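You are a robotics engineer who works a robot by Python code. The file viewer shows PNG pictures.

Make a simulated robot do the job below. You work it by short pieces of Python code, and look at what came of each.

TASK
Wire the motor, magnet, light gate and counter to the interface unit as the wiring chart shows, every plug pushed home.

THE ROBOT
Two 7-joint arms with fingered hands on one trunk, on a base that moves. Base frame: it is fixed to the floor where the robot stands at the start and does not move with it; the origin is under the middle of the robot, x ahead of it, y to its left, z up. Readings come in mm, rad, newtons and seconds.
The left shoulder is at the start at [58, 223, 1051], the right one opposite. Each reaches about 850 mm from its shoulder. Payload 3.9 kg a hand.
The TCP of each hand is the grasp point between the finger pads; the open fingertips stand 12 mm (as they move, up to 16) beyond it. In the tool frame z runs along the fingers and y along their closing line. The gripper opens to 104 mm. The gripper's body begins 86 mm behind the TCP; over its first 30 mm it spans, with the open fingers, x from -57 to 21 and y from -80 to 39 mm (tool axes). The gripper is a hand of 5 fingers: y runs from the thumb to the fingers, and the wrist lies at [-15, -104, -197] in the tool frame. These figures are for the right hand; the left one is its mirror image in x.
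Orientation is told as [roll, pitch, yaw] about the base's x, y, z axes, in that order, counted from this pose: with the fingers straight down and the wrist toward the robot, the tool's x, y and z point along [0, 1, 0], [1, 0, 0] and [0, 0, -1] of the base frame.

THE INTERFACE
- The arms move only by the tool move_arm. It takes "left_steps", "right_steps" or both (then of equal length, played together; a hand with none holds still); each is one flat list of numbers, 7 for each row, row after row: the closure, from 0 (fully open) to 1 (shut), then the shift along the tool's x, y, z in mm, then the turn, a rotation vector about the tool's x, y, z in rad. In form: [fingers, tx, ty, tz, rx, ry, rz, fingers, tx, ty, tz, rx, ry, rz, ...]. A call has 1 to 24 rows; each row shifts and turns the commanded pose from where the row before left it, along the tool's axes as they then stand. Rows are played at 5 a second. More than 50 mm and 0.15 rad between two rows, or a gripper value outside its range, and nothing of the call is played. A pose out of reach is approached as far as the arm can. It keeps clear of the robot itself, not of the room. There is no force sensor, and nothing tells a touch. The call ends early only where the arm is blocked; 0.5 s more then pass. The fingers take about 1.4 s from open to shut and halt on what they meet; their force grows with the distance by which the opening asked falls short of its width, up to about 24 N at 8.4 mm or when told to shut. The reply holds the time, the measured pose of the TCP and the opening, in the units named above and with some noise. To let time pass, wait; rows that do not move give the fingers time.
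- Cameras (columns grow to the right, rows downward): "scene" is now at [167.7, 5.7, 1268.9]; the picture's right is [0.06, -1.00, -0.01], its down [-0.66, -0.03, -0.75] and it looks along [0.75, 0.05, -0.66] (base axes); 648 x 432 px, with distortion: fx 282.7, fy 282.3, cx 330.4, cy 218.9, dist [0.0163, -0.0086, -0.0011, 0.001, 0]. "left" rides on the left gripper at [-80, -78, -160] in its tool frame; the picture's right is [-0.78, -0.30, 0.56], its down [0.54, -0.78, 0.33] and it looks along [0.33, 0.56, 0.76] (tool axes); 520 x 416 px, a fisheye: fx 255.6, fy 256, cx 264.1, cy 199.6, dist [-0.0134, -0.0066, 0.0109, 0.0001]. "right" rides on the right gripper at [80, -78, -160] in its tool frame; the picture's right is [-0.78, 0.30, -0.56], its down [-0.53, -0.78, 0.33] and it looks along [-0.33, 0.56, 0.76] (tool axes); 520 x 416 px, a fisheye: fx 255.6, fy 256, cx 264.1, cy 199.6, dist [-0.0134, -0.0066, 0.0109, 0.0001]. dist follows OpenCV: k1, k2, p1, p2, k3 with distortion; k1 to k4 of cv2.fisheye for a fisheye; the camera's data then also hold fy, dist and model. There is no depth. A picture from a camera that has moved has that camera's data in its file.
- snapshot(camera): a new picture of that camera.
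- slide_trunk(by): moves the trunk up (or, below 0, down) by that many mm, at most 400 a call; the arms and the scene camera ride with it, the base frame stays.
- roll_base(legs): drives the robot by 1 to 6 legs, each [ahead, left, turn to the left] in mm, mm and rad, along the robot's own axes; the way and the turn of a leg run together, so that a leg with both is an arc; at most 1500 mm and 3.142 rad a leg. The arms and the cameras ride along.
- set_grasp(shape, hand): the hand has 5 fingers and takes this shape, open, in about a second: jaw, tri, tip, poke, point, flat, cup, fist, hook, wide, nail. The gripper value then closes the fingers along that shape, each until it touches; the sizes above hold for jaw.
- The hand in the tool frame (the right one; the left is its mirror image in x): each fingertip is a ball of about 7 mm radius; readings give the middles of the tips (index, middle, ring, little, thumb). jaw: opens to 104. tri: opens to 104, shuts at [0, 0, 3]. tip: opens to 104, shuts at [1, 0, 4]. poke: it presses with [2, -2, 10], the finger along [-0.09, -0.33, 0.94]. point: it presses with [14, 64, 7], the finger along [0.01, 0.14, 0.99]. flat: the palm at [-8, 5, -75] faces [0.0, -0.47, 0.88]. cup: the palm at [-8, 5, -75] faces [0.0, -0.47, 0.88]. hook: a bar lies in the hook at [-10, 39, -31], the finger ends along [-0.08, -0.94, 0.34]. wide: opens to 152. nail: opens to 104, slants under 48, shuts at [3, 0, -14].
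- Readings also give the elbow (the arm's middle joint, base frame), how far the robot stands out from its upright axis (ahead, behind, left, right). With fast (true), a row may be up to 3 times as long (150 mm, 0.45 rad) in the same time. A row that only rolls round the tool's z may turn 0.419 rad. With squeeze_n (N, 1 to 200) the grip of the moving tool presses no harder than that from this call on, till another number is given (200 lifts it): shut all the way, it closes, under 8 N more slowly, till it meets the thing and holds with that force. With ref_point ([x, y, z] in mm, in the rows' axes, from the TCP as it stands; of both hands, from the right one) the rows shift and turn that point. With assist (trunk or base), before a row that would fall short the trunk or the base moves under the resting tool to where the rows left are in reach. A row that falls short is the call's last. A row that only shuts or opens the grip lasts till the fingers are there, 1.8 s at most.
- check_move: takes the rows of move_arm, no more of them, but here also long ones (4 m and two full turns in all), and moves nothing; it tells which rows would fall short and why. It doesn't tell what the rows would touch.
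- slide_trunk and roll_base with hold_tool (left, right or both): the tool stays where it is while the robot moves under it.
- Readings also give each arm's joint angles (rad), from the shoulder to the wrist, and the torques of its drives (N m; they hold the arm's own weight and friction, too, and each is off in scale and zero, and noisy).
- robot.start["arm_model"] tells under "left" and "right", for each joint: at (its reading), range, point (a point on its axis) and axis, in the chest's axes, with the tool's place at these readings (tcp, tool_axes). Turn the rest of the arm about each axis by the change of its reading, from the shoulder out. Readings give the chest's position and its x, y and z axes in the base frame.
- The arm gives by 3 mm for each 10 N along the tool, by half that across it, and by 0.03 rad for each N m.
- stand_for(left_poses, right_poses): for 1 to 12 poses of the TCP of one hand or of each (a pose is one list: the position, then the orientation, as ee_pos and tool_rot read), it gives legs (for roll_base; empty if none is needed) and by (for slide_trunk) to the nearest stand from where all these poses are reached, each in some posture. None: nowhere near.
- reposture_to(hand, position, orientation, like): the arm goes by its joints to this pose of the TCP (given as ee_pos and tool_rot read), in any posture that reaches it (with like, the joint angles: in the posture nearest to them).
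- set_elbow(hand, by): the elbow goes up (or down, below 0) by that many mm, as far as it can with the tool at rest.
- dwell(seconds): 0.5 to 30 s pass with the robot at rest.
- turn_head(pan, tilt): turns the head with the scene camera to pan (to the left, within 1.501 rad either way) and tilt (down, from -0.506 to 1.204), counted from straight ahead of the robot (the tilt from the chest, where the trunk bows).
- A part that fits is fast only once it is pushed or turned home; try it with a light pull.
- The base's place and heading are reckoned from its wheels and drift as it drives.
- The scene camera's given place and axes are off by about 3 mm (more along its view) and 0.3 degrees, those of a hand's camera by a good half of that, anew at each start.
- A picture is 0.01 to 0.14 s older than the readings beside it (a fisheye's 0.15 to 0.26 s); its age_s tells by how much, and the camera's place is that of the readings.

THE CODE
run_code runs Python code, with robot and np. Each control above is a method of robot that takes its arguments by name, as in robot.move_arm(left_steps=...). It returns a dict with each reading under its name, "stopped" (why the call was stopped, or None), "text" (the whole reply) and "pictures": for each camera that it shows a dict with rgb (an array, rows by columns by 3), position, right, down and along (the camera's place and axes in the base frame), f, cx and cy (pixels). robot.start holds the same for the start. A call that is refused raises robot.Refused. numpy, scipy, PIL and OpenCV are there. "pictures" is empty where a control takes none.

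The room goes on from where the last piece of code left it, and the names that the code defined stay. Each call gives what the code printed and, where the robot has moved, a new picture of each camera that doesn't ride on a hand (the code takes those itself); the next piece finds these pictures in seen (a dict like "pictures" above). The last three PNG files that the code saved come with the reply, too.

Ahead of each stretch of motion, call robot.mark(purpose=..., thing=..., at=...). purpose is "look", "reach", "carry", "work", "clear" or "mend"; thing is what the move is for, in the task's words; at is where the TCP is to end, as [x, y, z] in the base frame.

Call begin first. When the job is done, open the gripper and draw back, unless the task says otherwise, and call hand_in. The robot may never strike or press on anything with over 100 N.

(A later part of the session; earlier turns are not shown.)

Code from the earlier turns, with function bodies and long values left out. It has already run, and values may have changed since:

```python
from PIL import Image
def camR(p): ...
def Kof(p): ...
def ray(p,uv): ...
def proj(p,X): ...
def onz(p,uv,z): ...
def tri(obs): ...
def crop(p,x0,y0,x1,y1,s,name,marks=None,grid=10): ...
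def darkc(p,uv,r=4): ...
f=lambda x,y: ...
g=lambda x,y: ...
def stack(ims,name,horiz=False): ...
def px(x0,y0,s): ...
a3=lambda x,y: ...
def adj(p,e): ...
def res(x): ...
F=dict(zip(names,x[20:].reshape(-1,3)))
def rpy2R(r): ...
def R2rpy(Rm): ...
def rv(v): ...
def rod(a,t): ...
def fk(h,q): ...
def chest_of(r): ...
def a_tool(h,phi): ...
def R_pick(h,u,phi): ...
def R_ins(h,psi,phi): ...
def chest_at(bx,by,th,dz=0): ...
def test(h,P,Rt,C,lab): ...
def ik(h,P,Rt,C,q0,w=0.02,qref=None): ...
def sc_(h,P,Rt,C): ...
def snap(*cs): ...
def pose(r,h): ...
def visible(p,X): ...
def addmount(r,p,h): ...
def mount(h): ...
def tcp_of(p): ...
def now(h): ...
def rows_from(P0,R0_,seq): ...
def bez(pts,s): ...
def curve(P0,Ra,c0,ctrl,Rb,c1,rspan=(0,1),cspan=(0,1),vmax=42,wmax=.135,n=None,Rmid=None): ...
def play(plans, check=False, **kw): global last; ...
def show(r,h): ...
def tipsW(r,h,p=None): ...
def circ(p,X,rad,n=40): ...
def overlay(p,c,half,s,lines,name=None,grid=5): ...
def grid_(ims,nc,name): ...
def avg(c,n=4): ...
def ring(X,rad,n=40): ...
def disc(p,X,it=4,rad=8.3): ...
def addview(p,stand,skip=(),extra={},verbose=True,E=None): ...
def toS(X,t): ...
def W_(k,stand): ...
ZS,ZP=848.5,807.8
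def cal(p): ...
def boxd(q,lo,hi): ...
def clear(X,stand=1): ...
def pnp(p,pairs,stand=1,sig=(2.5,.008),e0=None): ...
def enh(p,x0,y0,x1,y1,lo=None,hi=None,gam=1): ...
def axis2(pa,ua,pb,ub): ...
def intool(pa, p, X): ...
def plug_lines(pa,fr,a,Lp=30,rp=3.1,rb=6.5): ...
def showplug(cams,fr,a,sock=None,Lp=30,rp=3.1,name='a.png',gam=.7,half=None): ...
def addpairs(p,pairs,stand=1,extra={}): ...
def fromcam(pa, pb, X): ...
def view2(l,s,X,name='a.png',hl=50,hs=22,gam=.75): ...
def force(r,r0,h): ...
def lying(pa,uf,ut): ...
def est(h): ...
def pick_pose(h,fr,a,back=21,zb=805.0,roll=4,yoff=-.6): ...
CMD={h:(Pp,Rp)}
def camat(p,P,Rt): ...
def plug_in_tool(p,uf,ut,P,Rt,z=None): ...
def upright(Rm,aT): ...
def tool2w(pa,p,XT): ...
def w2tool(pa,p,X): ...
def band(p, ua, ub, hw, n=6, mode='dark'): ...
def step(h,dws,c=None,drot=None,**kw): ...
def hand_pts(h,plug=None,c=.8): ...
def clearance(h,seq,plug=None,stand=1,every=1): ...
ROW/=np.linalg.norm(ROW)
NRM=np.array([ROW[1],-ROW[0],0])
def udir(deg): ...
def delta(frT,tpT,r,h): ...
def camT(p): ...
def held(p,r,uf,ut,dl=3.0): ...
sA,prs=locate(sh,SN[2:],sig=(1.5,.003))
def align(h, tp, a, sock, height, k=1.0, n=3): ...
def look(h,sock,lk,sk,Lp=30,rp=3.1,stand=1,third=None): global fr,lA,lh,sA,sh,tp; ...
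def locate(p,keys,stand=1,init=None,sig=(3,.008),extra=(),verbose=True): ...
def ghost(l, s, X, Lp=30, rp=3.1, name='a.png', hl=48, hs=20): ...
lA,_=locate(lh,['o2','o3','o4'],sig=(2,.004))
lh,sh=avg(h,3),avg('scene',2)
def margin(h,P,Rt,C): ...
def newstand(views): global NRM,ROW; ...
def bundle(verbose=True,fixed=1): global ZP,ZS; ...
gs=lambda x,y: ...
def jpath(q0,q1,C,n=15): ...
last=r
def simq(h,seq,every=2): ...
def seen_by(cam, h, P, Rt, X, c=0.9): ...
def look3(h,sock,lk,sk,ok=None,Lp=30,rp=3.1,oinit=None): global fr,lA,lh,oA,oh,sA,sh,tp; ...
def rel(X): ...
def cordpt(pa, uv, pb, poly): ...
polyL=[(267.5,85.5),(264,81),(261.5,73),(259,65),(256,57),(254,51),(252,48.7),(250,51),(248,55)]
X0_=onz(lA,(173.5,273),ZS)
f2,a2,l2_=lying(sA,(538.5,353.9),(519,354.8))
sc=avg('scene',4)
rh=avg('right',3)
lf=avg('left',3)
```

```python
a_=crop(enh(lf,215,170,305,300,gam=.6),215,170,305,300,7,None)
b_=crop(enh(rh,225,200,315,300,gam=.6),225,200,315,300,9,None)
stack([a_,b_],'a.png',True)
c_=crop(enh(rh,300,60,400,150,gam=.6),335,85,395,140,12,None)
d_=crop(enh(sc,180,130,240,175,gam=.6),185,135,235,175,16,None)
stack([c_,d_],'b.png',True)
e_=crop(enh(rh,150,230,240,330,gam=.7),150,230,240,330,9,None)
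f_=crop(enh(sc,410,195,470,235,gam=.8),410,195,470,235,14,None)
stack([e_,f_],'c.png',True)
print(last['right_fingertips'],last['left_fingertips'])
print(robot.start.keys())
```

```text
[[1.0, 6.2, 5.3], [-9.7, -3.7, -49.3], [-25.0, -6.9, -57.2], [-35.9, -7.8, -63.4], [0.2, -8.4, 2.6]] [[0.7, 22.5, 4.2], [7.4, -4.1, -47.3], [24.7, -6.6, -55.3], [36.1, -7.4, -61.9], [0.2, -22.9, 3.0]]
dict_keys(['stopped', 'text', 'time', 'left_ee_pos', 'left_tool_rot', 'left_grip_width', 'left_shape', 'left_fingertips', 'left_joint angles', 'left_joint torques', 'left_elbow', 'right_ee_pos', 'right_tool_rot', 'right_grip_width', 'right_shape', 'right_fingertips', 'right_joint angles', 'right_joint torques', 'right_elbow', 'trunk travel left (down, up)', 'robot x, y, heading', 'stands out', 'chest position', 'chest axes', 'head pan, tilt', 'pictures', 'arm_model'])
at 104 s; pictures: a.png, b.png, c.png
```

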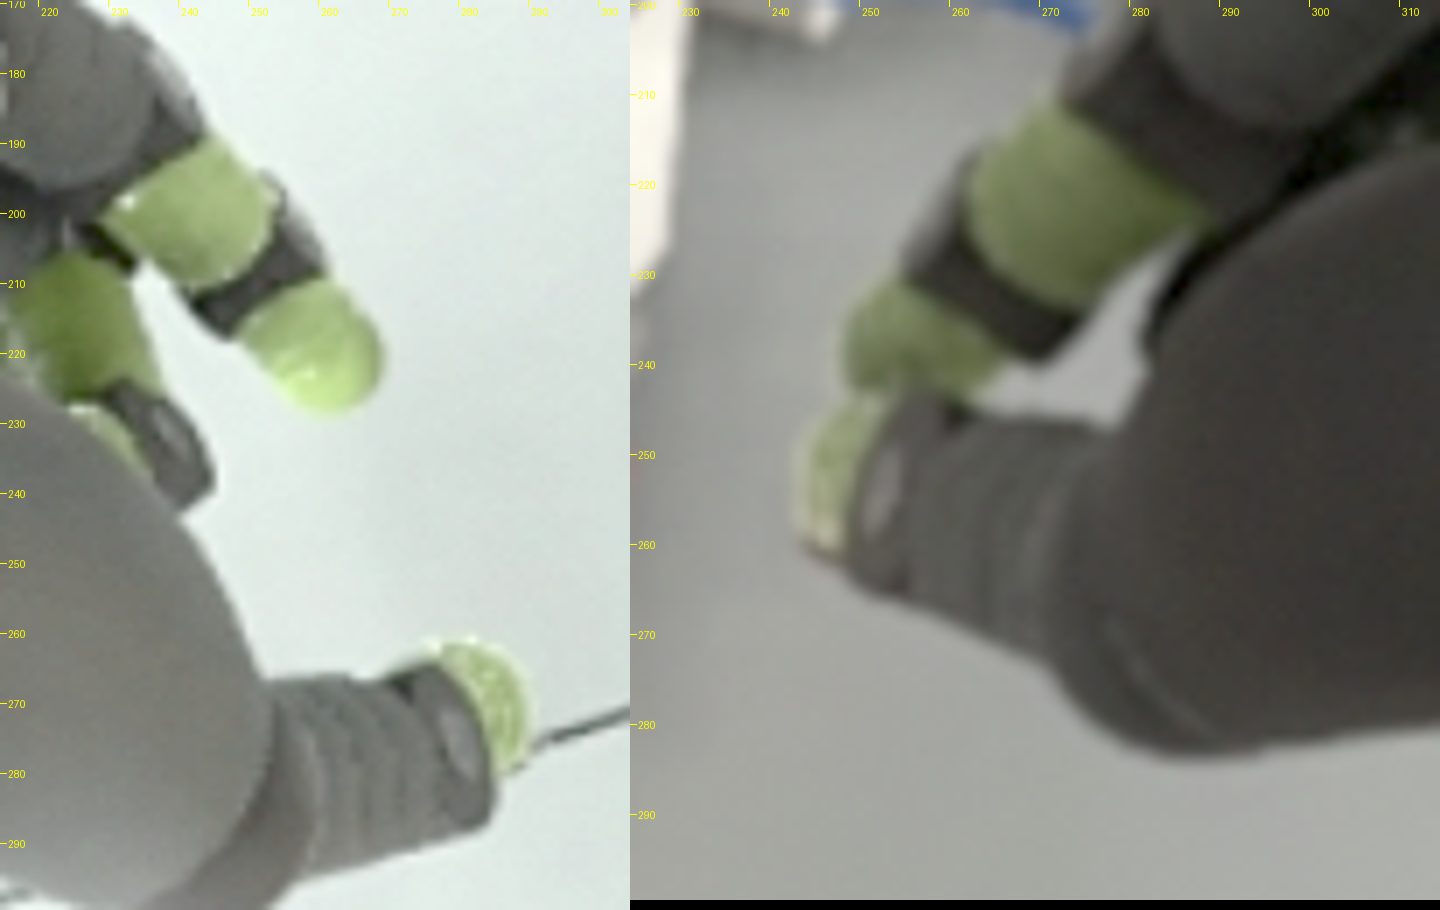

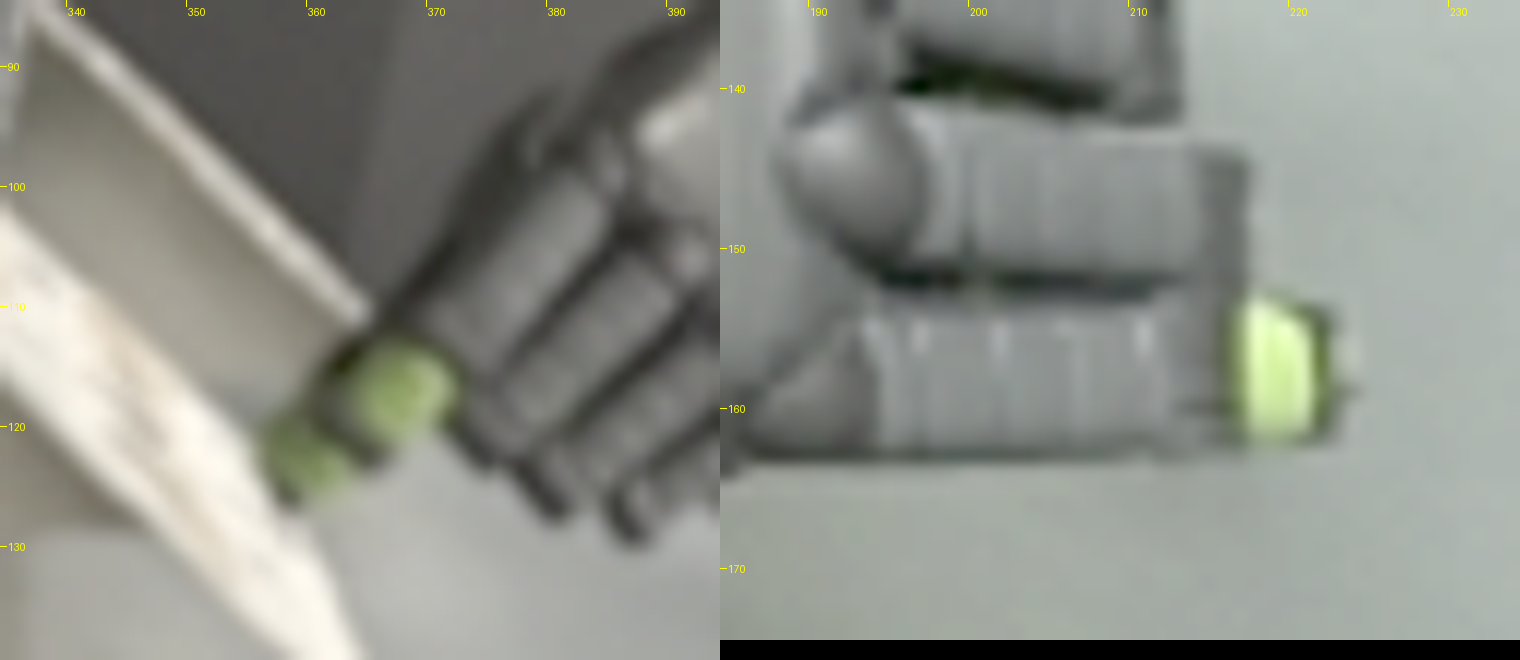

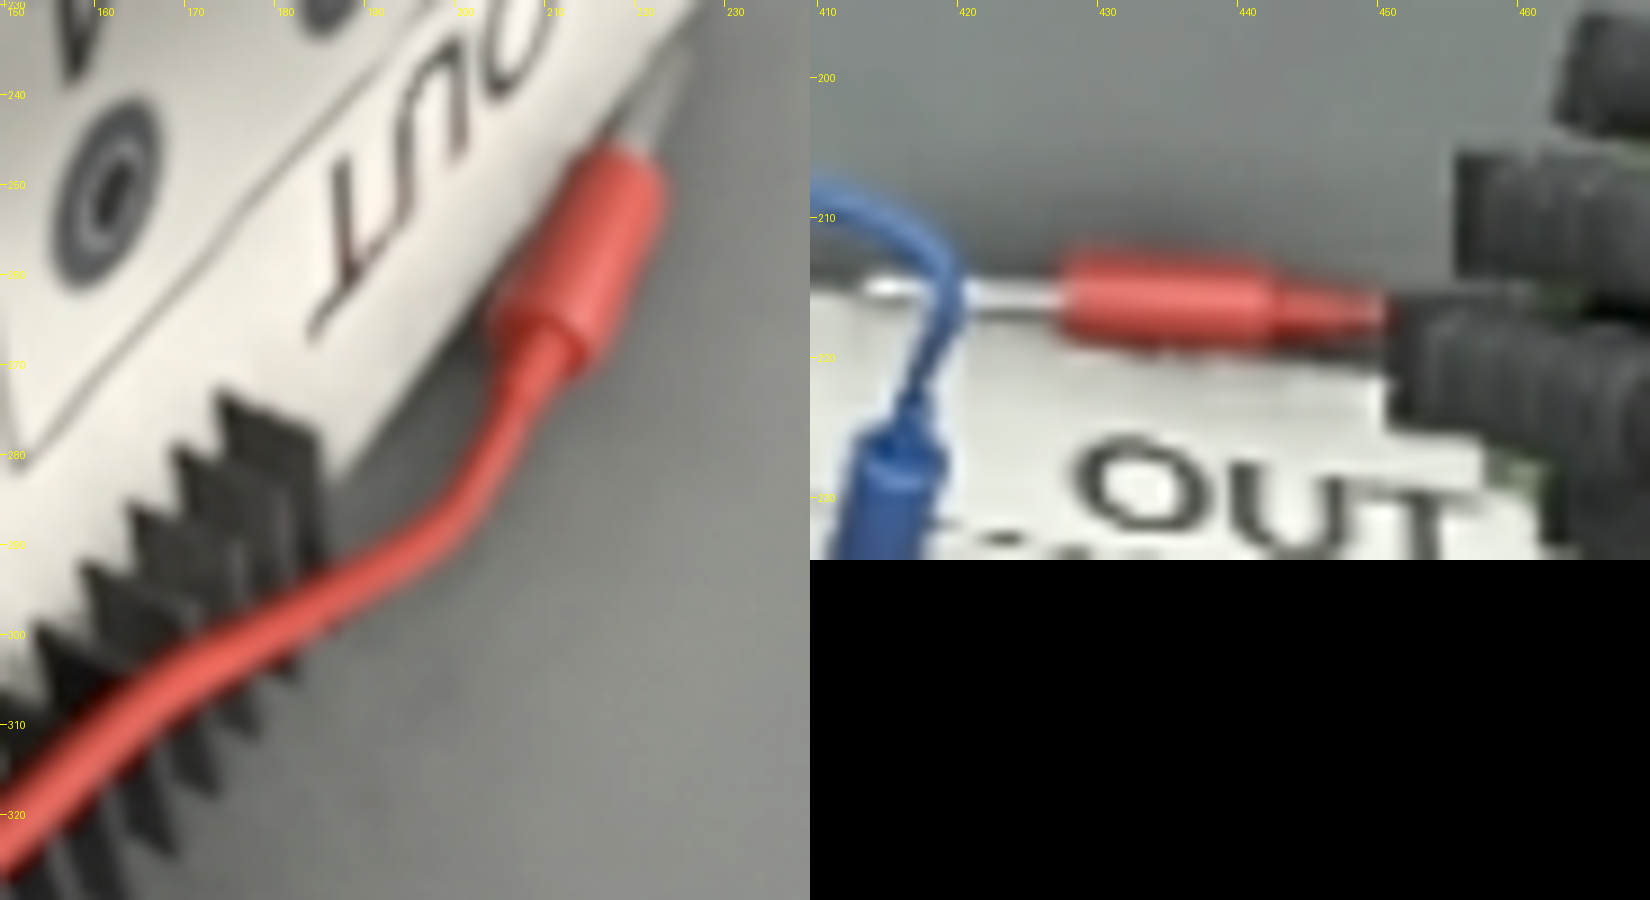

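```python
h='right'
rA,_=locate(rh,['o2','o3','o4','i1','i2'])
sA,_=locate(sc,['motor','o2','o3','i1','i2','i3','i4'],sig=(1.5,.003))
lA_,_=locate(lf,['motor'],sig=(1.5,.003))
rear=tri([(rA,(209.3,267.3)),(sA,(442.3,216.4))]);front=tri([(rA,(218.5,248.5)),(sA,(427.5,215.9))])
print(rear,front)
phi=np.radians(68)
Rk=R_pick(h,ROW,phi);print(Rk)
print(CMD[h][0],est(h)[0],R2rpy(CMD[h][1]),R2rpy(est(h)[1]))
```

```text
right d [-0.47  0.7   0.29 -0.52  3.99  1.73] {'o2': [-0.1, -0.1], 'o3': [0.1, -0.0], 'o4': [-0.0, 0.2], 'i1': [0.1, 0.0], 'i2': [-0.1, -0.0]}
scene d [-0.45 -0.09 -0.1  -0.1   0.44 -0.26] {'motor': [0.0, 0.0], 'o2': [-0.0, -0.0], 'o3': [-0.1, -0.1], 'i1': [-0.0, -0.1], 'i2': [0.1, 0.1], 'i3': [-0.0, 0.0], 'i4': [-0.0, 0.0]}
left d [ 0.93  1.17 -0.18 -1.23  1.17  0.65] {'motor': [0.0, 0.0]}
(array([864.74, 107.08, 858.33]), [array([0.3, 0.4]), array([-0.1,  0.2])]) (array([860.83, 136.9 , 855.37]), [array([0.2, 0.3]), array([-0.1,  0.2])])
[[-0.05  1.   -0.02]
 [ 0.93  0.06  0.37]
 [ 0.37  0.   -0.93]]
[793.26  79.52 910.17] [793.81  80.4  910.18] [-0.96  0.02  2.09] [-0.96  0.02  2.09]
at 104 s; pictures: none, as the robot has not moved
```

```python
lA_,_=locate(lf,['motor'],sig=(1.5,.003),extra=())
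fr=np.array([860.8,136.2,856.2]);rr=np.array([863.7,106.3,859.3]);a=(fr-rr)/np.linalg.norm(fr-rr)
showplug([rA,sA],fr,a,name='a.png')
c=proj(lA_,fr)[0]
overlay(enh(lA_,int(c[0])-30,int(c[1])-30,int(c[0])+30,int(c[1])+30,gam=.8),c,30,15,plug_lines(lA_,fr,a)+[(np.array([F['o1'],F['o1']+[0,0,30]]),(0,255,0)),(np.array([F['magnet'],F['magnet']+[0,0,30]]),(0,255,0))],name='b.png')
print(rel(fr),rel(rr))
```

```text
left d [ 0.93  1.17 -0.18 -1.23  1.17  0.65] {'motor': [0.0, 0.0]}
[ 64.65  91.37 856.2 ] [ 65.87  61.36 859.3 ]
at 104 s; pictures: a.png, b.png
```

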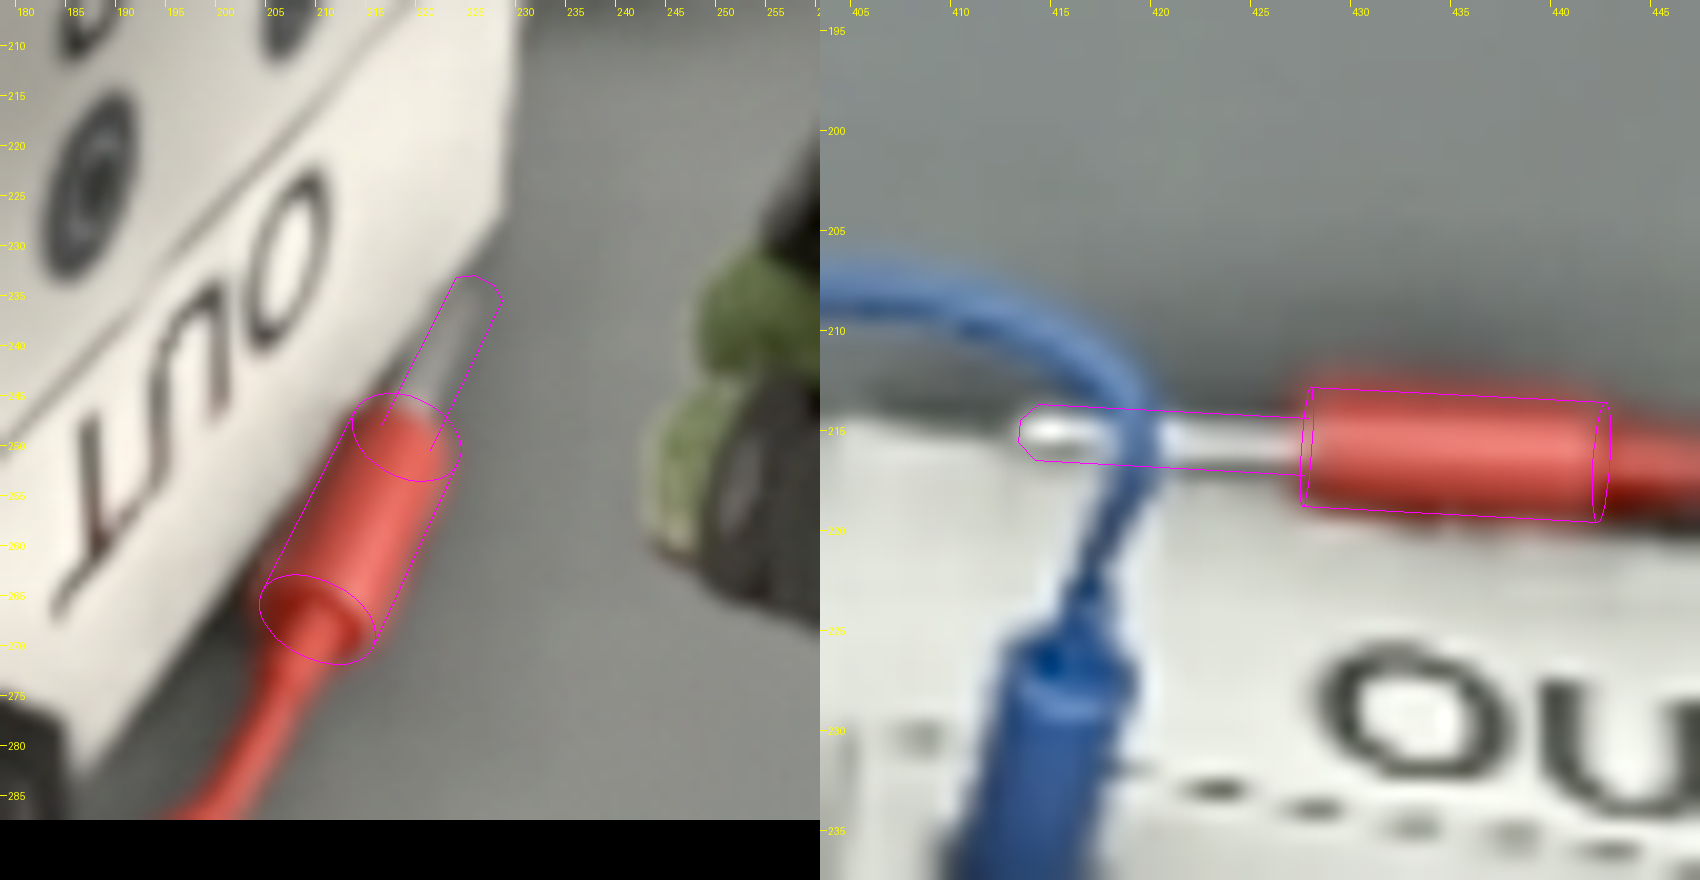

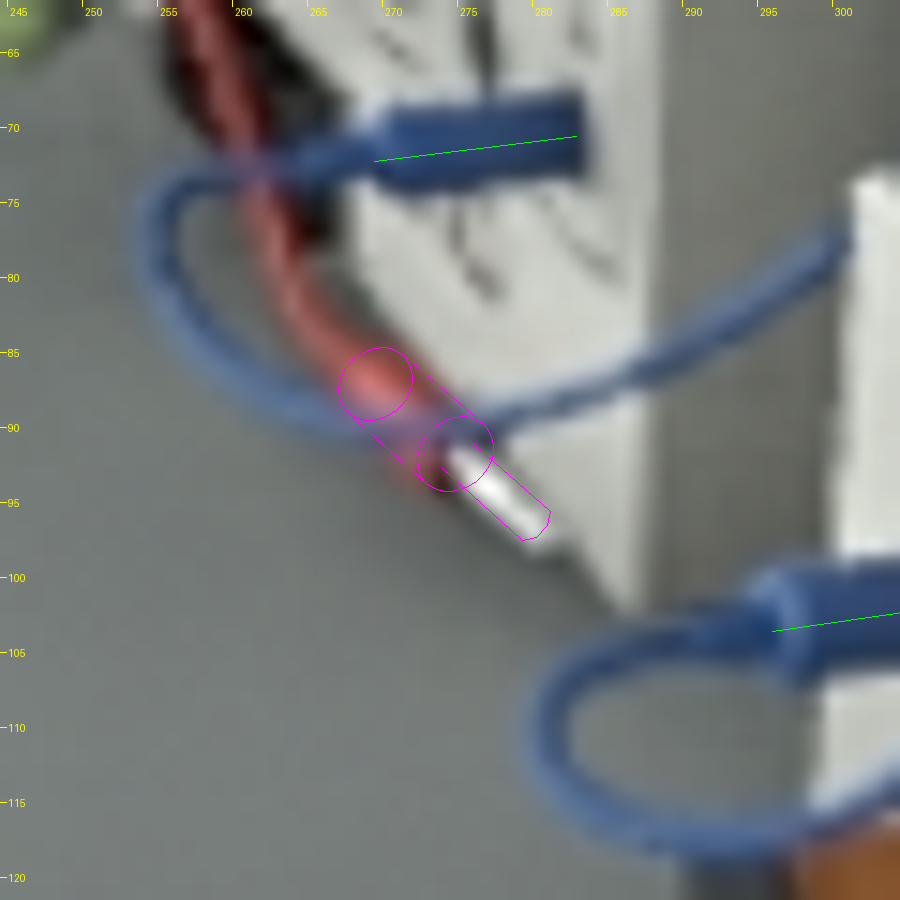

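```python
tipO=np.array([.9,57.8,2.5])
def Wr(n,r,z): return F['o4']*[1,1,0]+n*NRM+r*ROW+[0,0,z]
Rk=R_pick(h,ROW,np.radians(68))
Rk=rv(-np.radians(5)*ROW)@Rk;print(Rk)
ball=Wr(61,54,884);Ph=ball-Rk@tipO;print(Ph)
P0,Ra=CMD[h]
seq=curve(P0,Ra,1,[P0+[-15,-10,45],Ph+[-25,-5,55],Ph],Rk,0,rspan=(0.05,.85),cspan=(.3,.9),wmax=.135)
print(len(seq));clearance(h,seq,every=2);simq(h,seq,3)
print(play({h:(P0,Ra,seq)},check=True))
```

```text
[[-0.08  0.99  0.06]
 [ 0.92  0.06  0.38]
 [ 0.37  0.09 -0.92]]
[801.69  93.66 880.94]
20
0 [791.  78. 918.] 1.0 [(43.0, 'tipT', 'fins'), (54.0, 'tipI', 'plugo1'), (55.8, 'ipT', 'fins')]
2 [787.  77. 926.] 1.0 [(51.2, 'tipT', 'fins'), (58.8, 'tipI', 'plugo1'), (64.3, 'dipI', 'plugo1')]
4 [785.  77. 932.] 1.0 [(57.6, 'tipT', 'fins'), (62.5, 'tipI', 'plugo1'), (68.9, 'dipI', 'plugo1')]
6 [783.  78. 935.] 0.94 [(62.3, 'tipT', 'fins'), (64.2, 'pipL', 'wall'), (64.5, 'tipI', 'plugo1')]
8 [782.  79. 935.] 0.79 [(56.0, 'pipL', 'wall'), (62.3, 'pipR', 'wall'), (64.6, 'tipI', 'plugo1')]
10 [783.  81. 932.] 0.64 [(49.5, 'pipL', 'wall'), (54.1, 'pipR', 'wall'), (60.9, 'tipI', 'plugo1')]
12 [784.  84. 928.] 0.49 [(45.0, 'pipL', 'wall'), (47.2, 'pipR', 'wall'), (51.9, 'pipM', 'wall')]
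14 [786.  86. 920.] 0.34 [(41.3, 'tipI', 'wall'), (41.7, 'pipI', 'wall'), (42.1, 'pipR', 'wall')]
16 [789.  89. 911.] 0.19 [(27.2, 'tipI', 'wall'), (29.4, 'pipI', 'wall'), (30.5, 'dipI', 'wall')]
18 [797.  92. 892.] 0.0 [(8.6, 'tipI', 'wall'), (14.1, 'dipI', 'wall'), (15.9, 'pipI', 'wall')]
19 [802.  94. 881.] 0.0 [(3.8, 'tipI', 'wall'), (9.2, 'dipI', 'wall'), (11.0, 'pipI', 'wall')]
0 [ 1.31  1.14 -1.05  1.86  1.87 -0.72 -1.66] 0.0 [ 511. -312.  997.]
3 [ 1.35  1.18 -1.1   1.95  1.65 -0.62 -1.06] 0.0 [ 506. -318. 1007.]
6 [ 1.36  1.17 -1.08  2.02  1.32 -0.64 -0.38] 0.0 [ 508. -317. 1008.]
9 [ 1.34  1.12 -1.03  2.05  1.07 -0.78  0.19] 0.0 [ 516. -308. 1000.]
12 [ 1.32  1.06 -0.99  2.05  0.94 -0.97  0.62] 0.0 [ 529. -293.  991.]
15 [ 1.31  0.98 -0.96  2.01  0.9  -1.15  0.98] 0.0 [ 543. -276.  981.]
18 [ 1.28  0.92 -0.96  1.94  0.88 -1.24  1.23] 0.0 [ 552. -260.  969.]
19 [ 1.26  0.91 -0.97  1.92  0.86 -1.22  1.23] 0.0 [ 551. -258.  964.]
every row is in reach
right fingertips at the last pose, as now bent (base frame): [[805.0, 97.0, 878.0], [796.0, 66.0, 922.0], [794.0, 49.0, 924.0], [793.0, 36.0, 925.0], [795.0, 94.0, 878.0]]
at 104 s; pictures: scene
```

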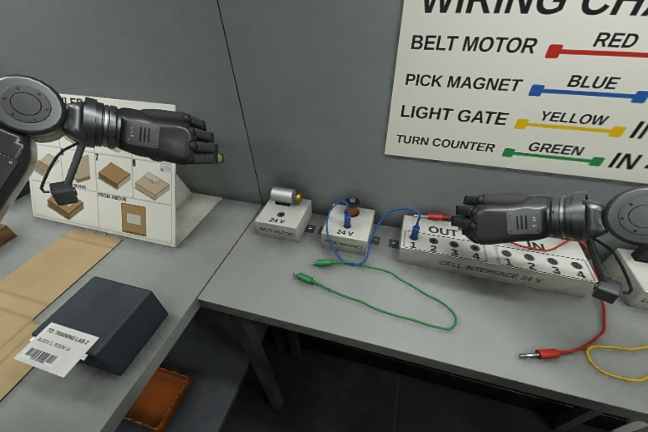

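```python
robot.mark(purpose='mend',thing='red plug lying at the wall on the interface unit',at=[float(x) for x in Ph])
r=play({h:(P0,Ra,seq)});CMD[h]=seq[-1][:2];show(r,h);r_free=r
snap(h);lh,sh,oh=avg(h,3),avg('scene',4),avg('left',3)
Image.fromarray(lh['rgb']).resize((1040,832),Image.BICUBIC).save('a.png')
print(r['right_fingertips'])
```

```text
t 108.9 right pos [801.3, 93.3, 880.9] rot [0.385, -0.089, 0.063] w 103.9 tips [1.2, 58.8, 3.0] [0.1, -58.5, 2.3] 
 q [1.3, 0.934, -1.018, 1.929, 0.883, -1.19, 1.241] tau [13.08, 3.24, 6.7, 1.19, -0.65, 0.59, 0.04] el [550.9, -261.0, 972.5] chest [206.6, 139.6, 1058.0]
[[1.2, 58.8, 3.0], [-9.5, -4.0, -47.7], [-24.6, -7.4, -55.9], [-37.1, -9.0, -62.0], [0.1, -58.5, 2.3]]
at 109 s; pictures: scene, a.png
```

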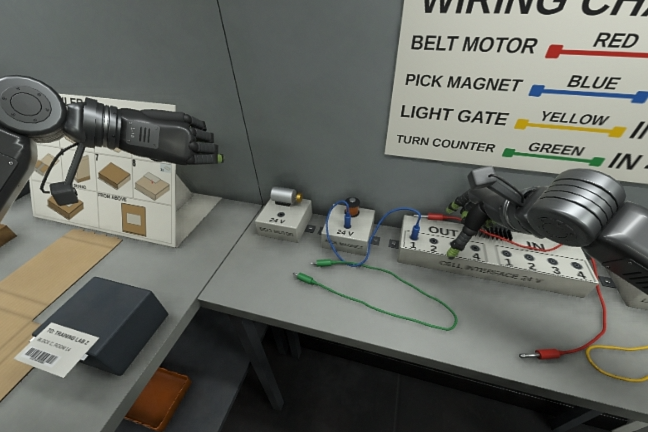

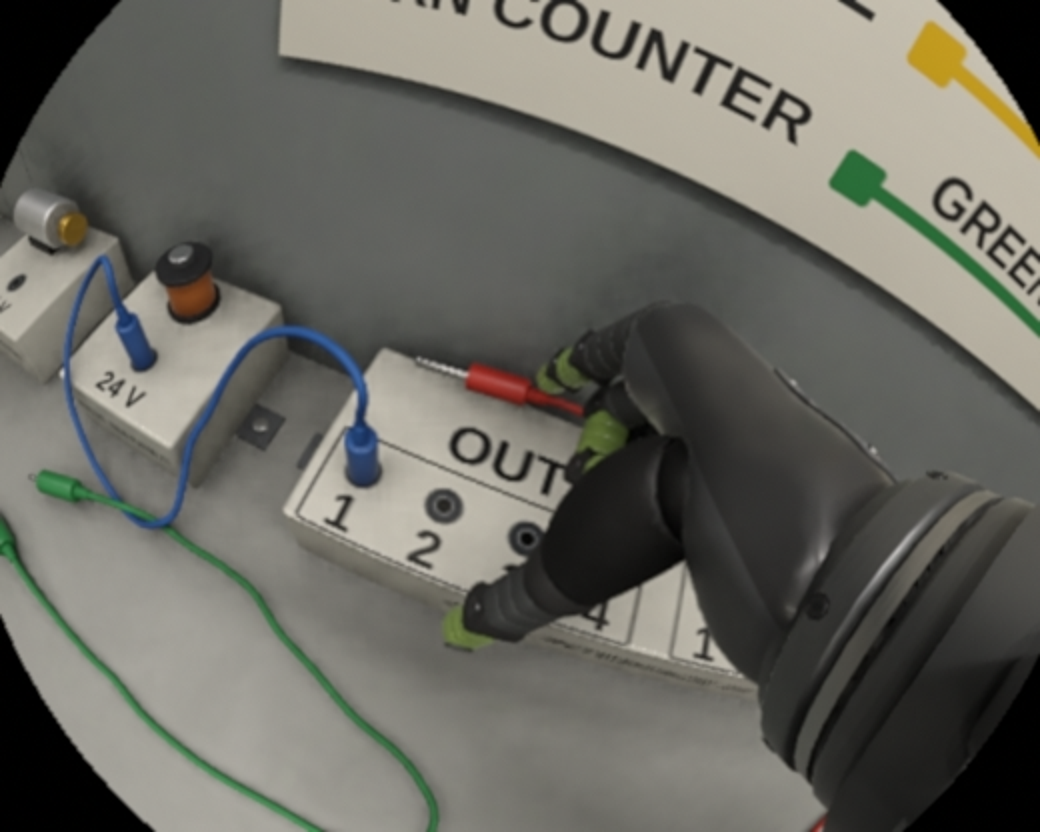

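```python
lA,_=locate(lh,['motor','o2'],extra=[])
sA,_=locate(sh,['motor','o2','i2','i3','i4'],sig=(1.5,.003))
oA,_=locate(oh,['motor'],sig=(1.5,.003))
bT=np.array(last['right_fingertips'][0]);B=tool2w(lA,lh,bT);print('ball',rel(B),rel(tipsW(last,h)[0]))
def ballc(p,X,rad):
    d=X-p['position'];d/=np.linalg.norm(d);u=np.cross(d,[0,0,1.]);u/=np.linalg.norm(u);v=np.cross(d,u);t=np.linspace(0,2*np.pi,30)
    return X+rad*(np.outer(np.cos(t),u)+np.outer(np.sin(t),v))
ims=[]
for p,hf in [(lA,45),(sA,24),(oA,24)]:
    c=proj(p,(B+fr)/2)[0]
    ims.append(overlay(enh(p,int(c[0])-hf,int(c[1])-hf,int(c[0])+hf,int(c[1])+hf,gam=.7),c,hf,int(800/2/hf),plug_lines(p,fr,a)+[(ballc(p,B,7),(0,255,255))]))
stack(ims[:2],'a.png',True);ims[2].save('b.png')
```

```text
right d [-0.01 -1.75  0.32  2.58  0.07  0.4 ] {'o2': [0.0, -0.0]}
scene d [-0.14 -0.01 -0.3  -0.11  0.04 -0.28] {'motor': [-0.0, 0.0], 'o2': [-0.0, -0.0], 'i2': [0.1, 0.1], 'i3': [-0.0, -0.0], 'i4': [-0.0, -0.0]}
left d [ 1.06  1.22 -0.2  -1.26  1.31  0.68] {'motor': [0.0, 0.0]}
ball [ 63.19  55.71 885.52] [ 61.59  54.52 883.81]
at 109 s; pictures: a.png, b.png
```

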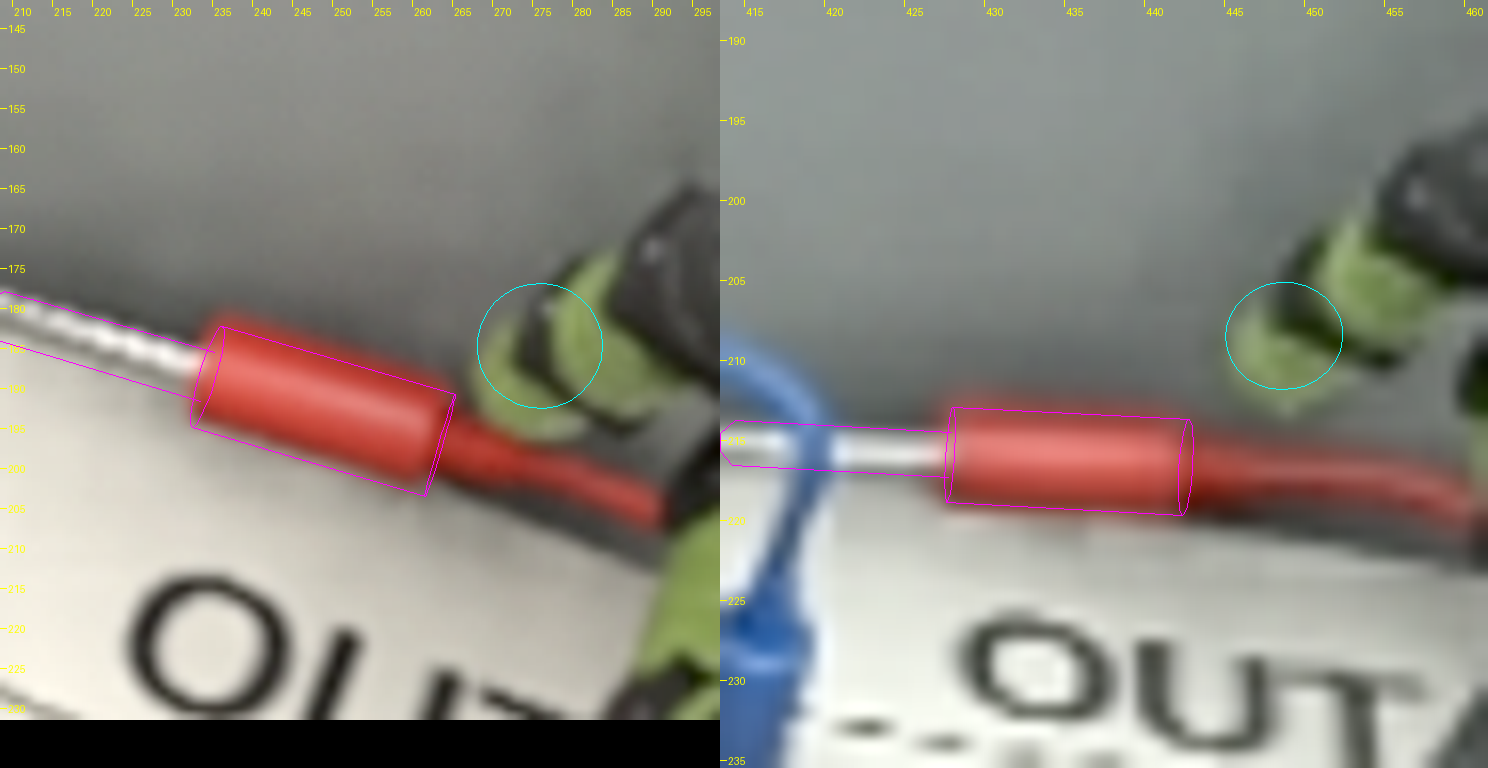

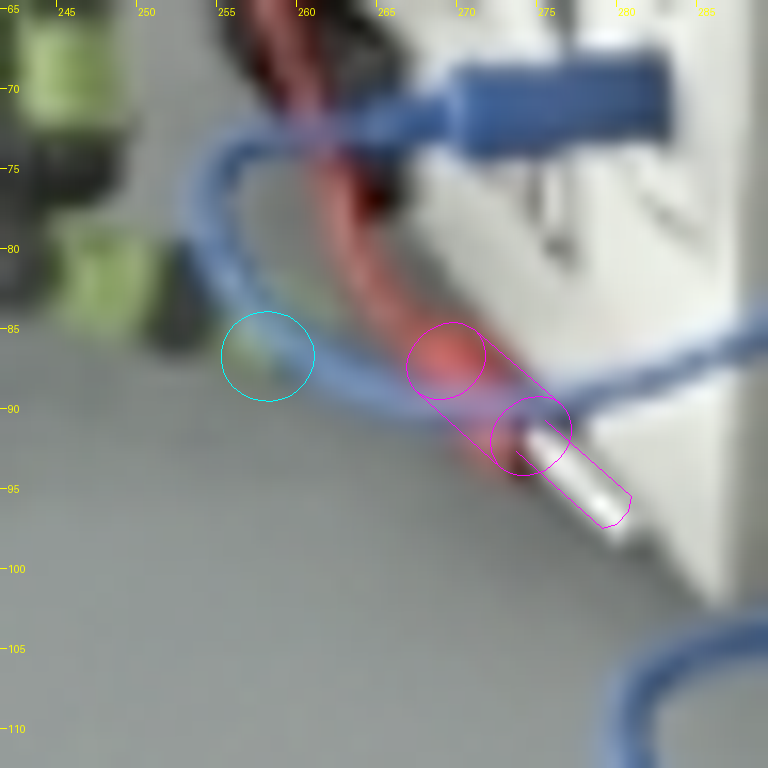

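```python
X,e=tri([(lA,(275.6,188.6)),(sA,(448.7,209.8)),(oA,(258.9,85.0))]);print(rel(X),e, w2tool(lA,lh,X))
for uv in [(262,197.3),(268,199),(274,200.2),(280,201.7),(288,205)]:
    Xc,dd=cordpt(lA,uv,rA,[(209.3,267.3),(206,276),(200.5,286),(192,292),(180,299.5)]);print(uv,rel(Xc),dd)
```

```text
[ 59.59  55.14 884.1 ] [array([-0.5,  0.2]), array([0.2, 0.3]), array([-0.2,  0.3])] [ 0.29 55.08  3.82]
(262, 197.3) [ 66.61  62.92 857.35] 0.7067276216869551
(268, 199) [ 65.98  56.86 859.17] 0.12246892434099733
(274, 200.2) [ 66.68  50.98 860.08] 0.04332644158787556
(280, 201.7) [ 67.6   44.92 860.29] 0.0861533222261091
(288, 205) [ 66.68  36.52 861.33] 0.0463784619100743
at 109 s; pictures: none, as the robot has not moved
```

```python
robot.mark(purpose='mend',thing='red plug lying at the wall on the interface unit',at=[float(x) for x in CMD[h][0]+6.5*NRM+[0,0,-20]])
UPv=np.array([0,0,1.])
r=step(h,[4*NRM-5*UPv-1*ROW,2.5*NRM-6*UPv-1*ROW,-5*UPv,-4*UPv])
def look_ball():
    global lh,sh,oh,lA,sA,oA
    snap(h);lh,sh,oh=avg(h,3),avg('scene',4),avg('left',3)
    lA,_=locate(lh,['o2'],verbose=False);sA,_=locate(sh,['motor','o2','i2','i3','i4'],sig=(1.5,.003),verbose=False);oA,_=locate(oh,['motor'],sig=(1.5,.003),verbose=False)
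    B=tool2w(lA,lh,np.array([.3,55.1,3.8]));print('ball',rel(B))
    ims=[]
    for p,hf in [(lA,55),(sA,30),(oA,24)]:
        c=proj(p,B+20*ROW)[0]
        ims.append(overlay(enh(p,int(c[0])-hf,int(c[1])-hf,int(c[0])+hf,int(c[1])+hf,gam=.7),c,hf,int(800/2/hf),[(ballc(p,B,7),(0,255,255))]))
    stack(ims[:2],'a.png',True);ims[2].save('b.png')
look_ball()
```

```text
moved [  8.3  -0.5 -19.2] asked [  6.6   -1.63 -20.  ] lag [1.3  0.77 0.76] F [ 1.66 -0.45 -1.51]
t 110.2 right pos [809.6, 92.8, 861.7] rot [0.384, -0.089, 0.056] w 100.3 tips [0.0, 55.3, 3.0] [-0.2, -59.4, 1.9] 
 q [1.262, 0.927, -1.028, 1.901, 0.843, -1.147, 1.241] tau [13.45, 3.83, 6.27, -0.05, -0.8, 0.36, 0.08] el [548.2, -262.0, 966.3] chest [205.9, 139.7, 1058.0]
ball [ 66.79  53.84 863.11]
at 110 s; pictures: scene, a.png, b.png
```

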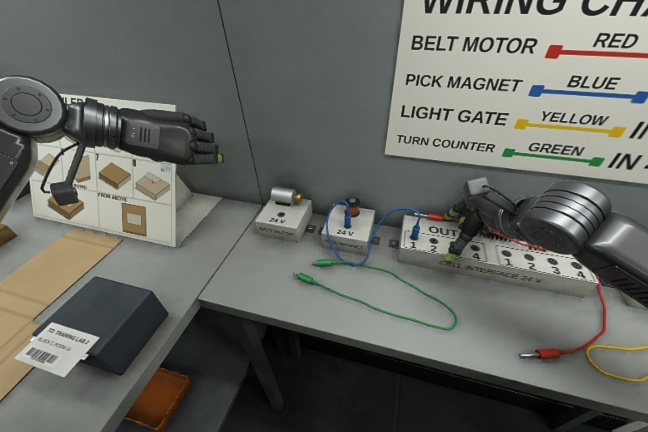

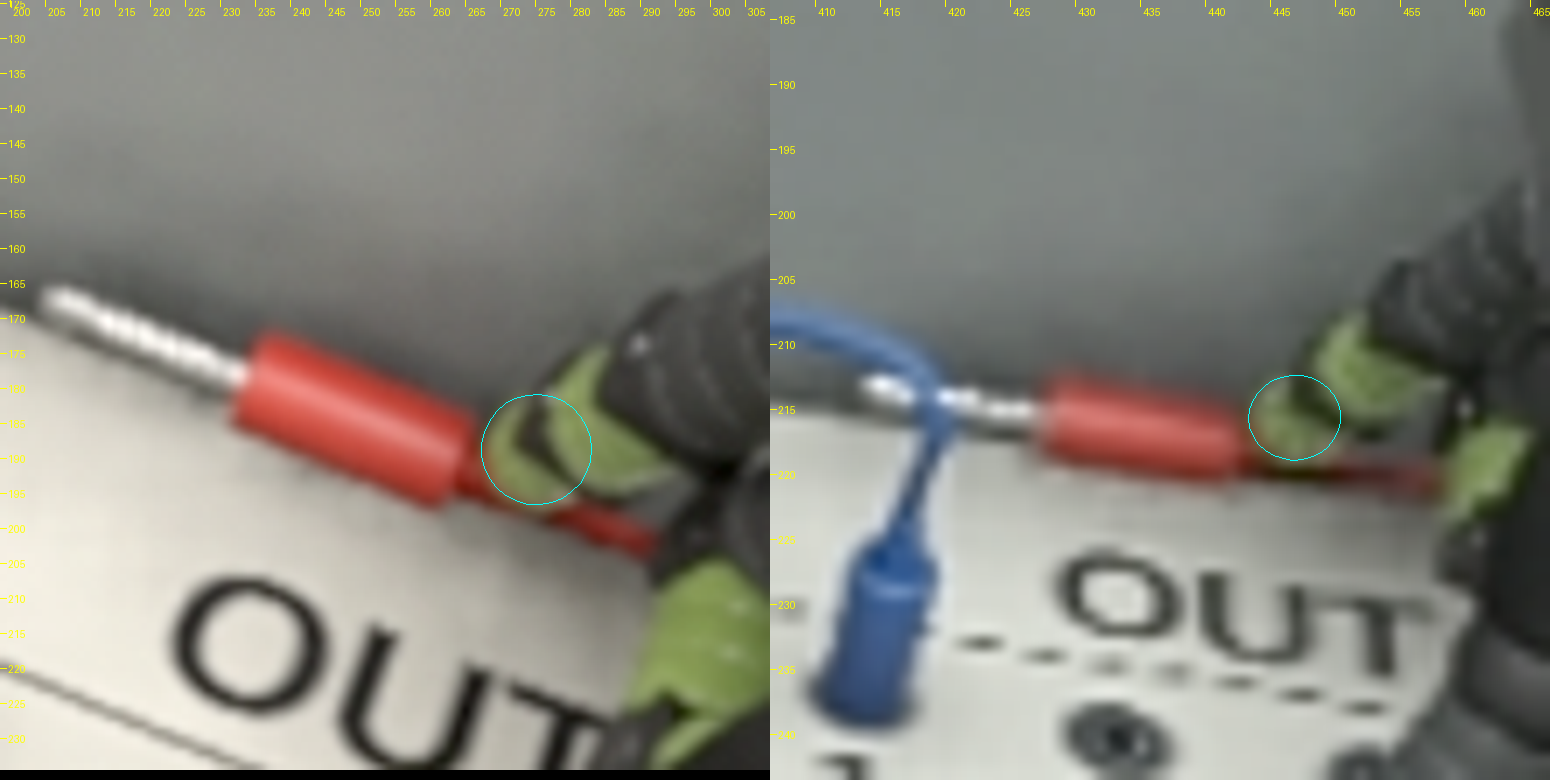

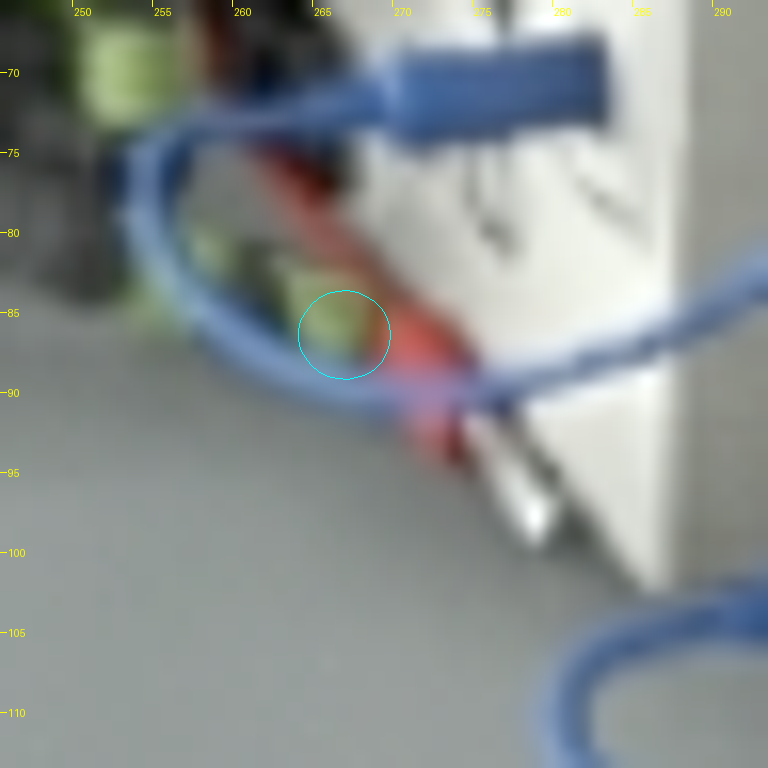

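```python
robot.mark(purpose='mend',thing='red plug lying at the wall on the interface unit',at=[float(x) for x in CMD[h][0]-50*NRM+[0,0,-3]])
r=step(h,[-3*NRM-2*UPv,-7*NRM-1*UPv,-11*NRM,-12*NRM,-11*NRM,-6*NRM])
look_ball()
```

```text
moved [-51.3  -3.5  -2.4] asked [-49.92  -2.81  -3.  ] lag [-0.07  0.08  1.36] F [-0.37 -0.34 -0.93]
t 112.0 right pos [758.3, 89.3, 859.3] rot [0.385, -0.088, 0.052] w 97.9 tips [1.1, 58.3, 1.9] [-0.2, -59.4, 1.9] 
 q [1.206, 0.997, -1.012, 2.094, 0.794, -1.208, 1.36] tau [11.62, 3.13, 6.1, 1.68, -0.63, 0.37, 0.11] el [533.1, -280.9, 964.0] chest [206.4, 139.5, 1058.0]
ball [ 17.21  53.57 859.74]
at 115 s; pictures: scene, a.png, b.png
```

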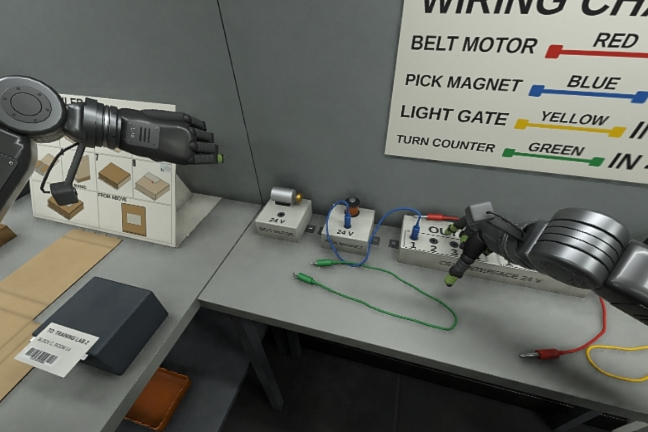

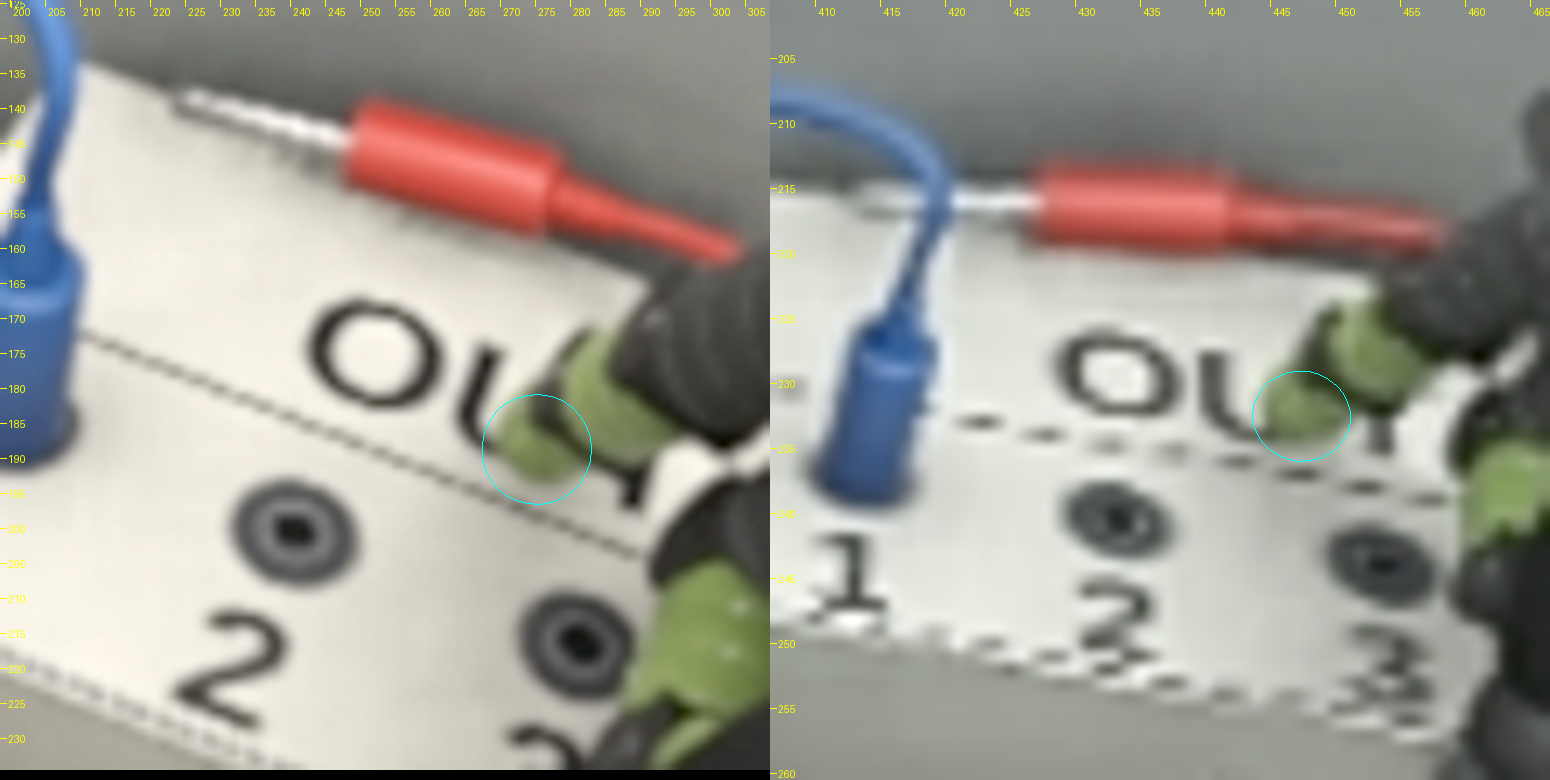

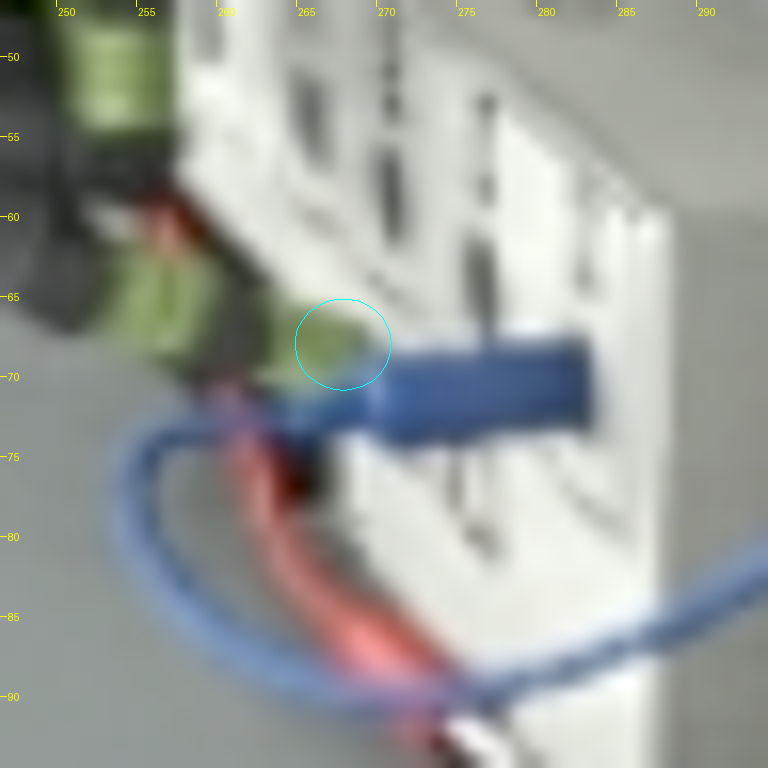

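```python
s_=robot.snapshot(camera='right');print({k:s_[k] for k in ['time','right_fingertips','right_grip_width','right_ee_pos','right_joint torques']})
lA,_=locate(lh,['o2','o3'])
X,e=tri([(lA,(275.6,186.3)),(sA,(447.8,231.2)),(oA,(266.8,68.4))]);print(rel(X),e, w2tool(lA,lh,X))
Image.fromarray(lh['rgb']).resize((1040,832),Image.BICUBIC).save('a.png')
# fins from the earlier close picture
for uv in [(173.5,273),(168.5,279),(163.5,285.5),(184.5,278)]:
    print(uv,rel(onz(rA,uv,847.1)),rel(onz(rA,uv,859)))
b_=crop(enh(rh,120,255,220,375,gam=.55),120,255,220,375,8,None)
c_=crop(enh(oh,240,35,295,105,gam=.7),240,35,295,105,13,None)
stack([b_,c_],'b.png',True)
```

```text
Traceback (most recent call last):
  File "code100", line 2, in <module>
    s_=robot.snapshot(camera='right');print({k:s_[k] for k in ['time','right_fingertips','right_grip_width','right_ee_pos','right_joint torques']})
                                               ~~^^^
KeyError: 'time'
at 117 s; pictures: none, as the robot has not moved
```

```python
print(s_.keys(), s_['text'][:400])
lA,_=locate(lh,['o2','o3'])
X,e=tri([(lA,(275.6,186.3)),(sA,(447.8,231.2)),(oA,(266.8,68.4))]);print(rel(X),e, w2tool(lA,lh,X))
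l2=avg('right',3)
Image.fromarray(l2['rgb']).resize((1040,832),Image.BICUBIC).save('a.png')
for uv in [(173.5,273),(168.5,279),(163.5,285.5),(184.5,278)]:
    print(uv,rel(onz(rA,uv,847.1)),rel(onz(rA,uv,859)))
b_=crop(enh(rh,120,255,220,375,gam=.55),120,255,220,375,8,None)
c_=crop(enh(oh,240,35,295,105,gam=.7),240,35,295,105,13,None)
stack([b_,c_],'b.png',True)
```

```text
dict_keys(['stopped', 'text', 'taken', 'pictures']) taken
right d [ 0.27 -0.38 -0.16  0.53  0.48  1.71] {'o2': [0.0, -0.0], 'o3': [-0.0, 0.0]}
[ 17.65  53.82 862.73] [array([ 0.4, -0.1]), array([-0.2,  0.1]), array([-0., -0.])] [ 1.6  55.97  1.31]
(173.5, 273) [ 34.91  12.41 847.1 ] [ 13.82  -3.79 859.  ]
(168.5, 279) [ 34.76   4.23 847.1 ] [ 13.69 -10.89 859.  ]
(163.5, 285.5) [ 35.11  -3.76 847.1 ] [ 14.   -17.84 859.  ]
(184.5, 278) [ 57.37  29.27 847.1 ] [ 33.35  10.88 859.  ]
at 119 s; pictures: a.png, b.png
```

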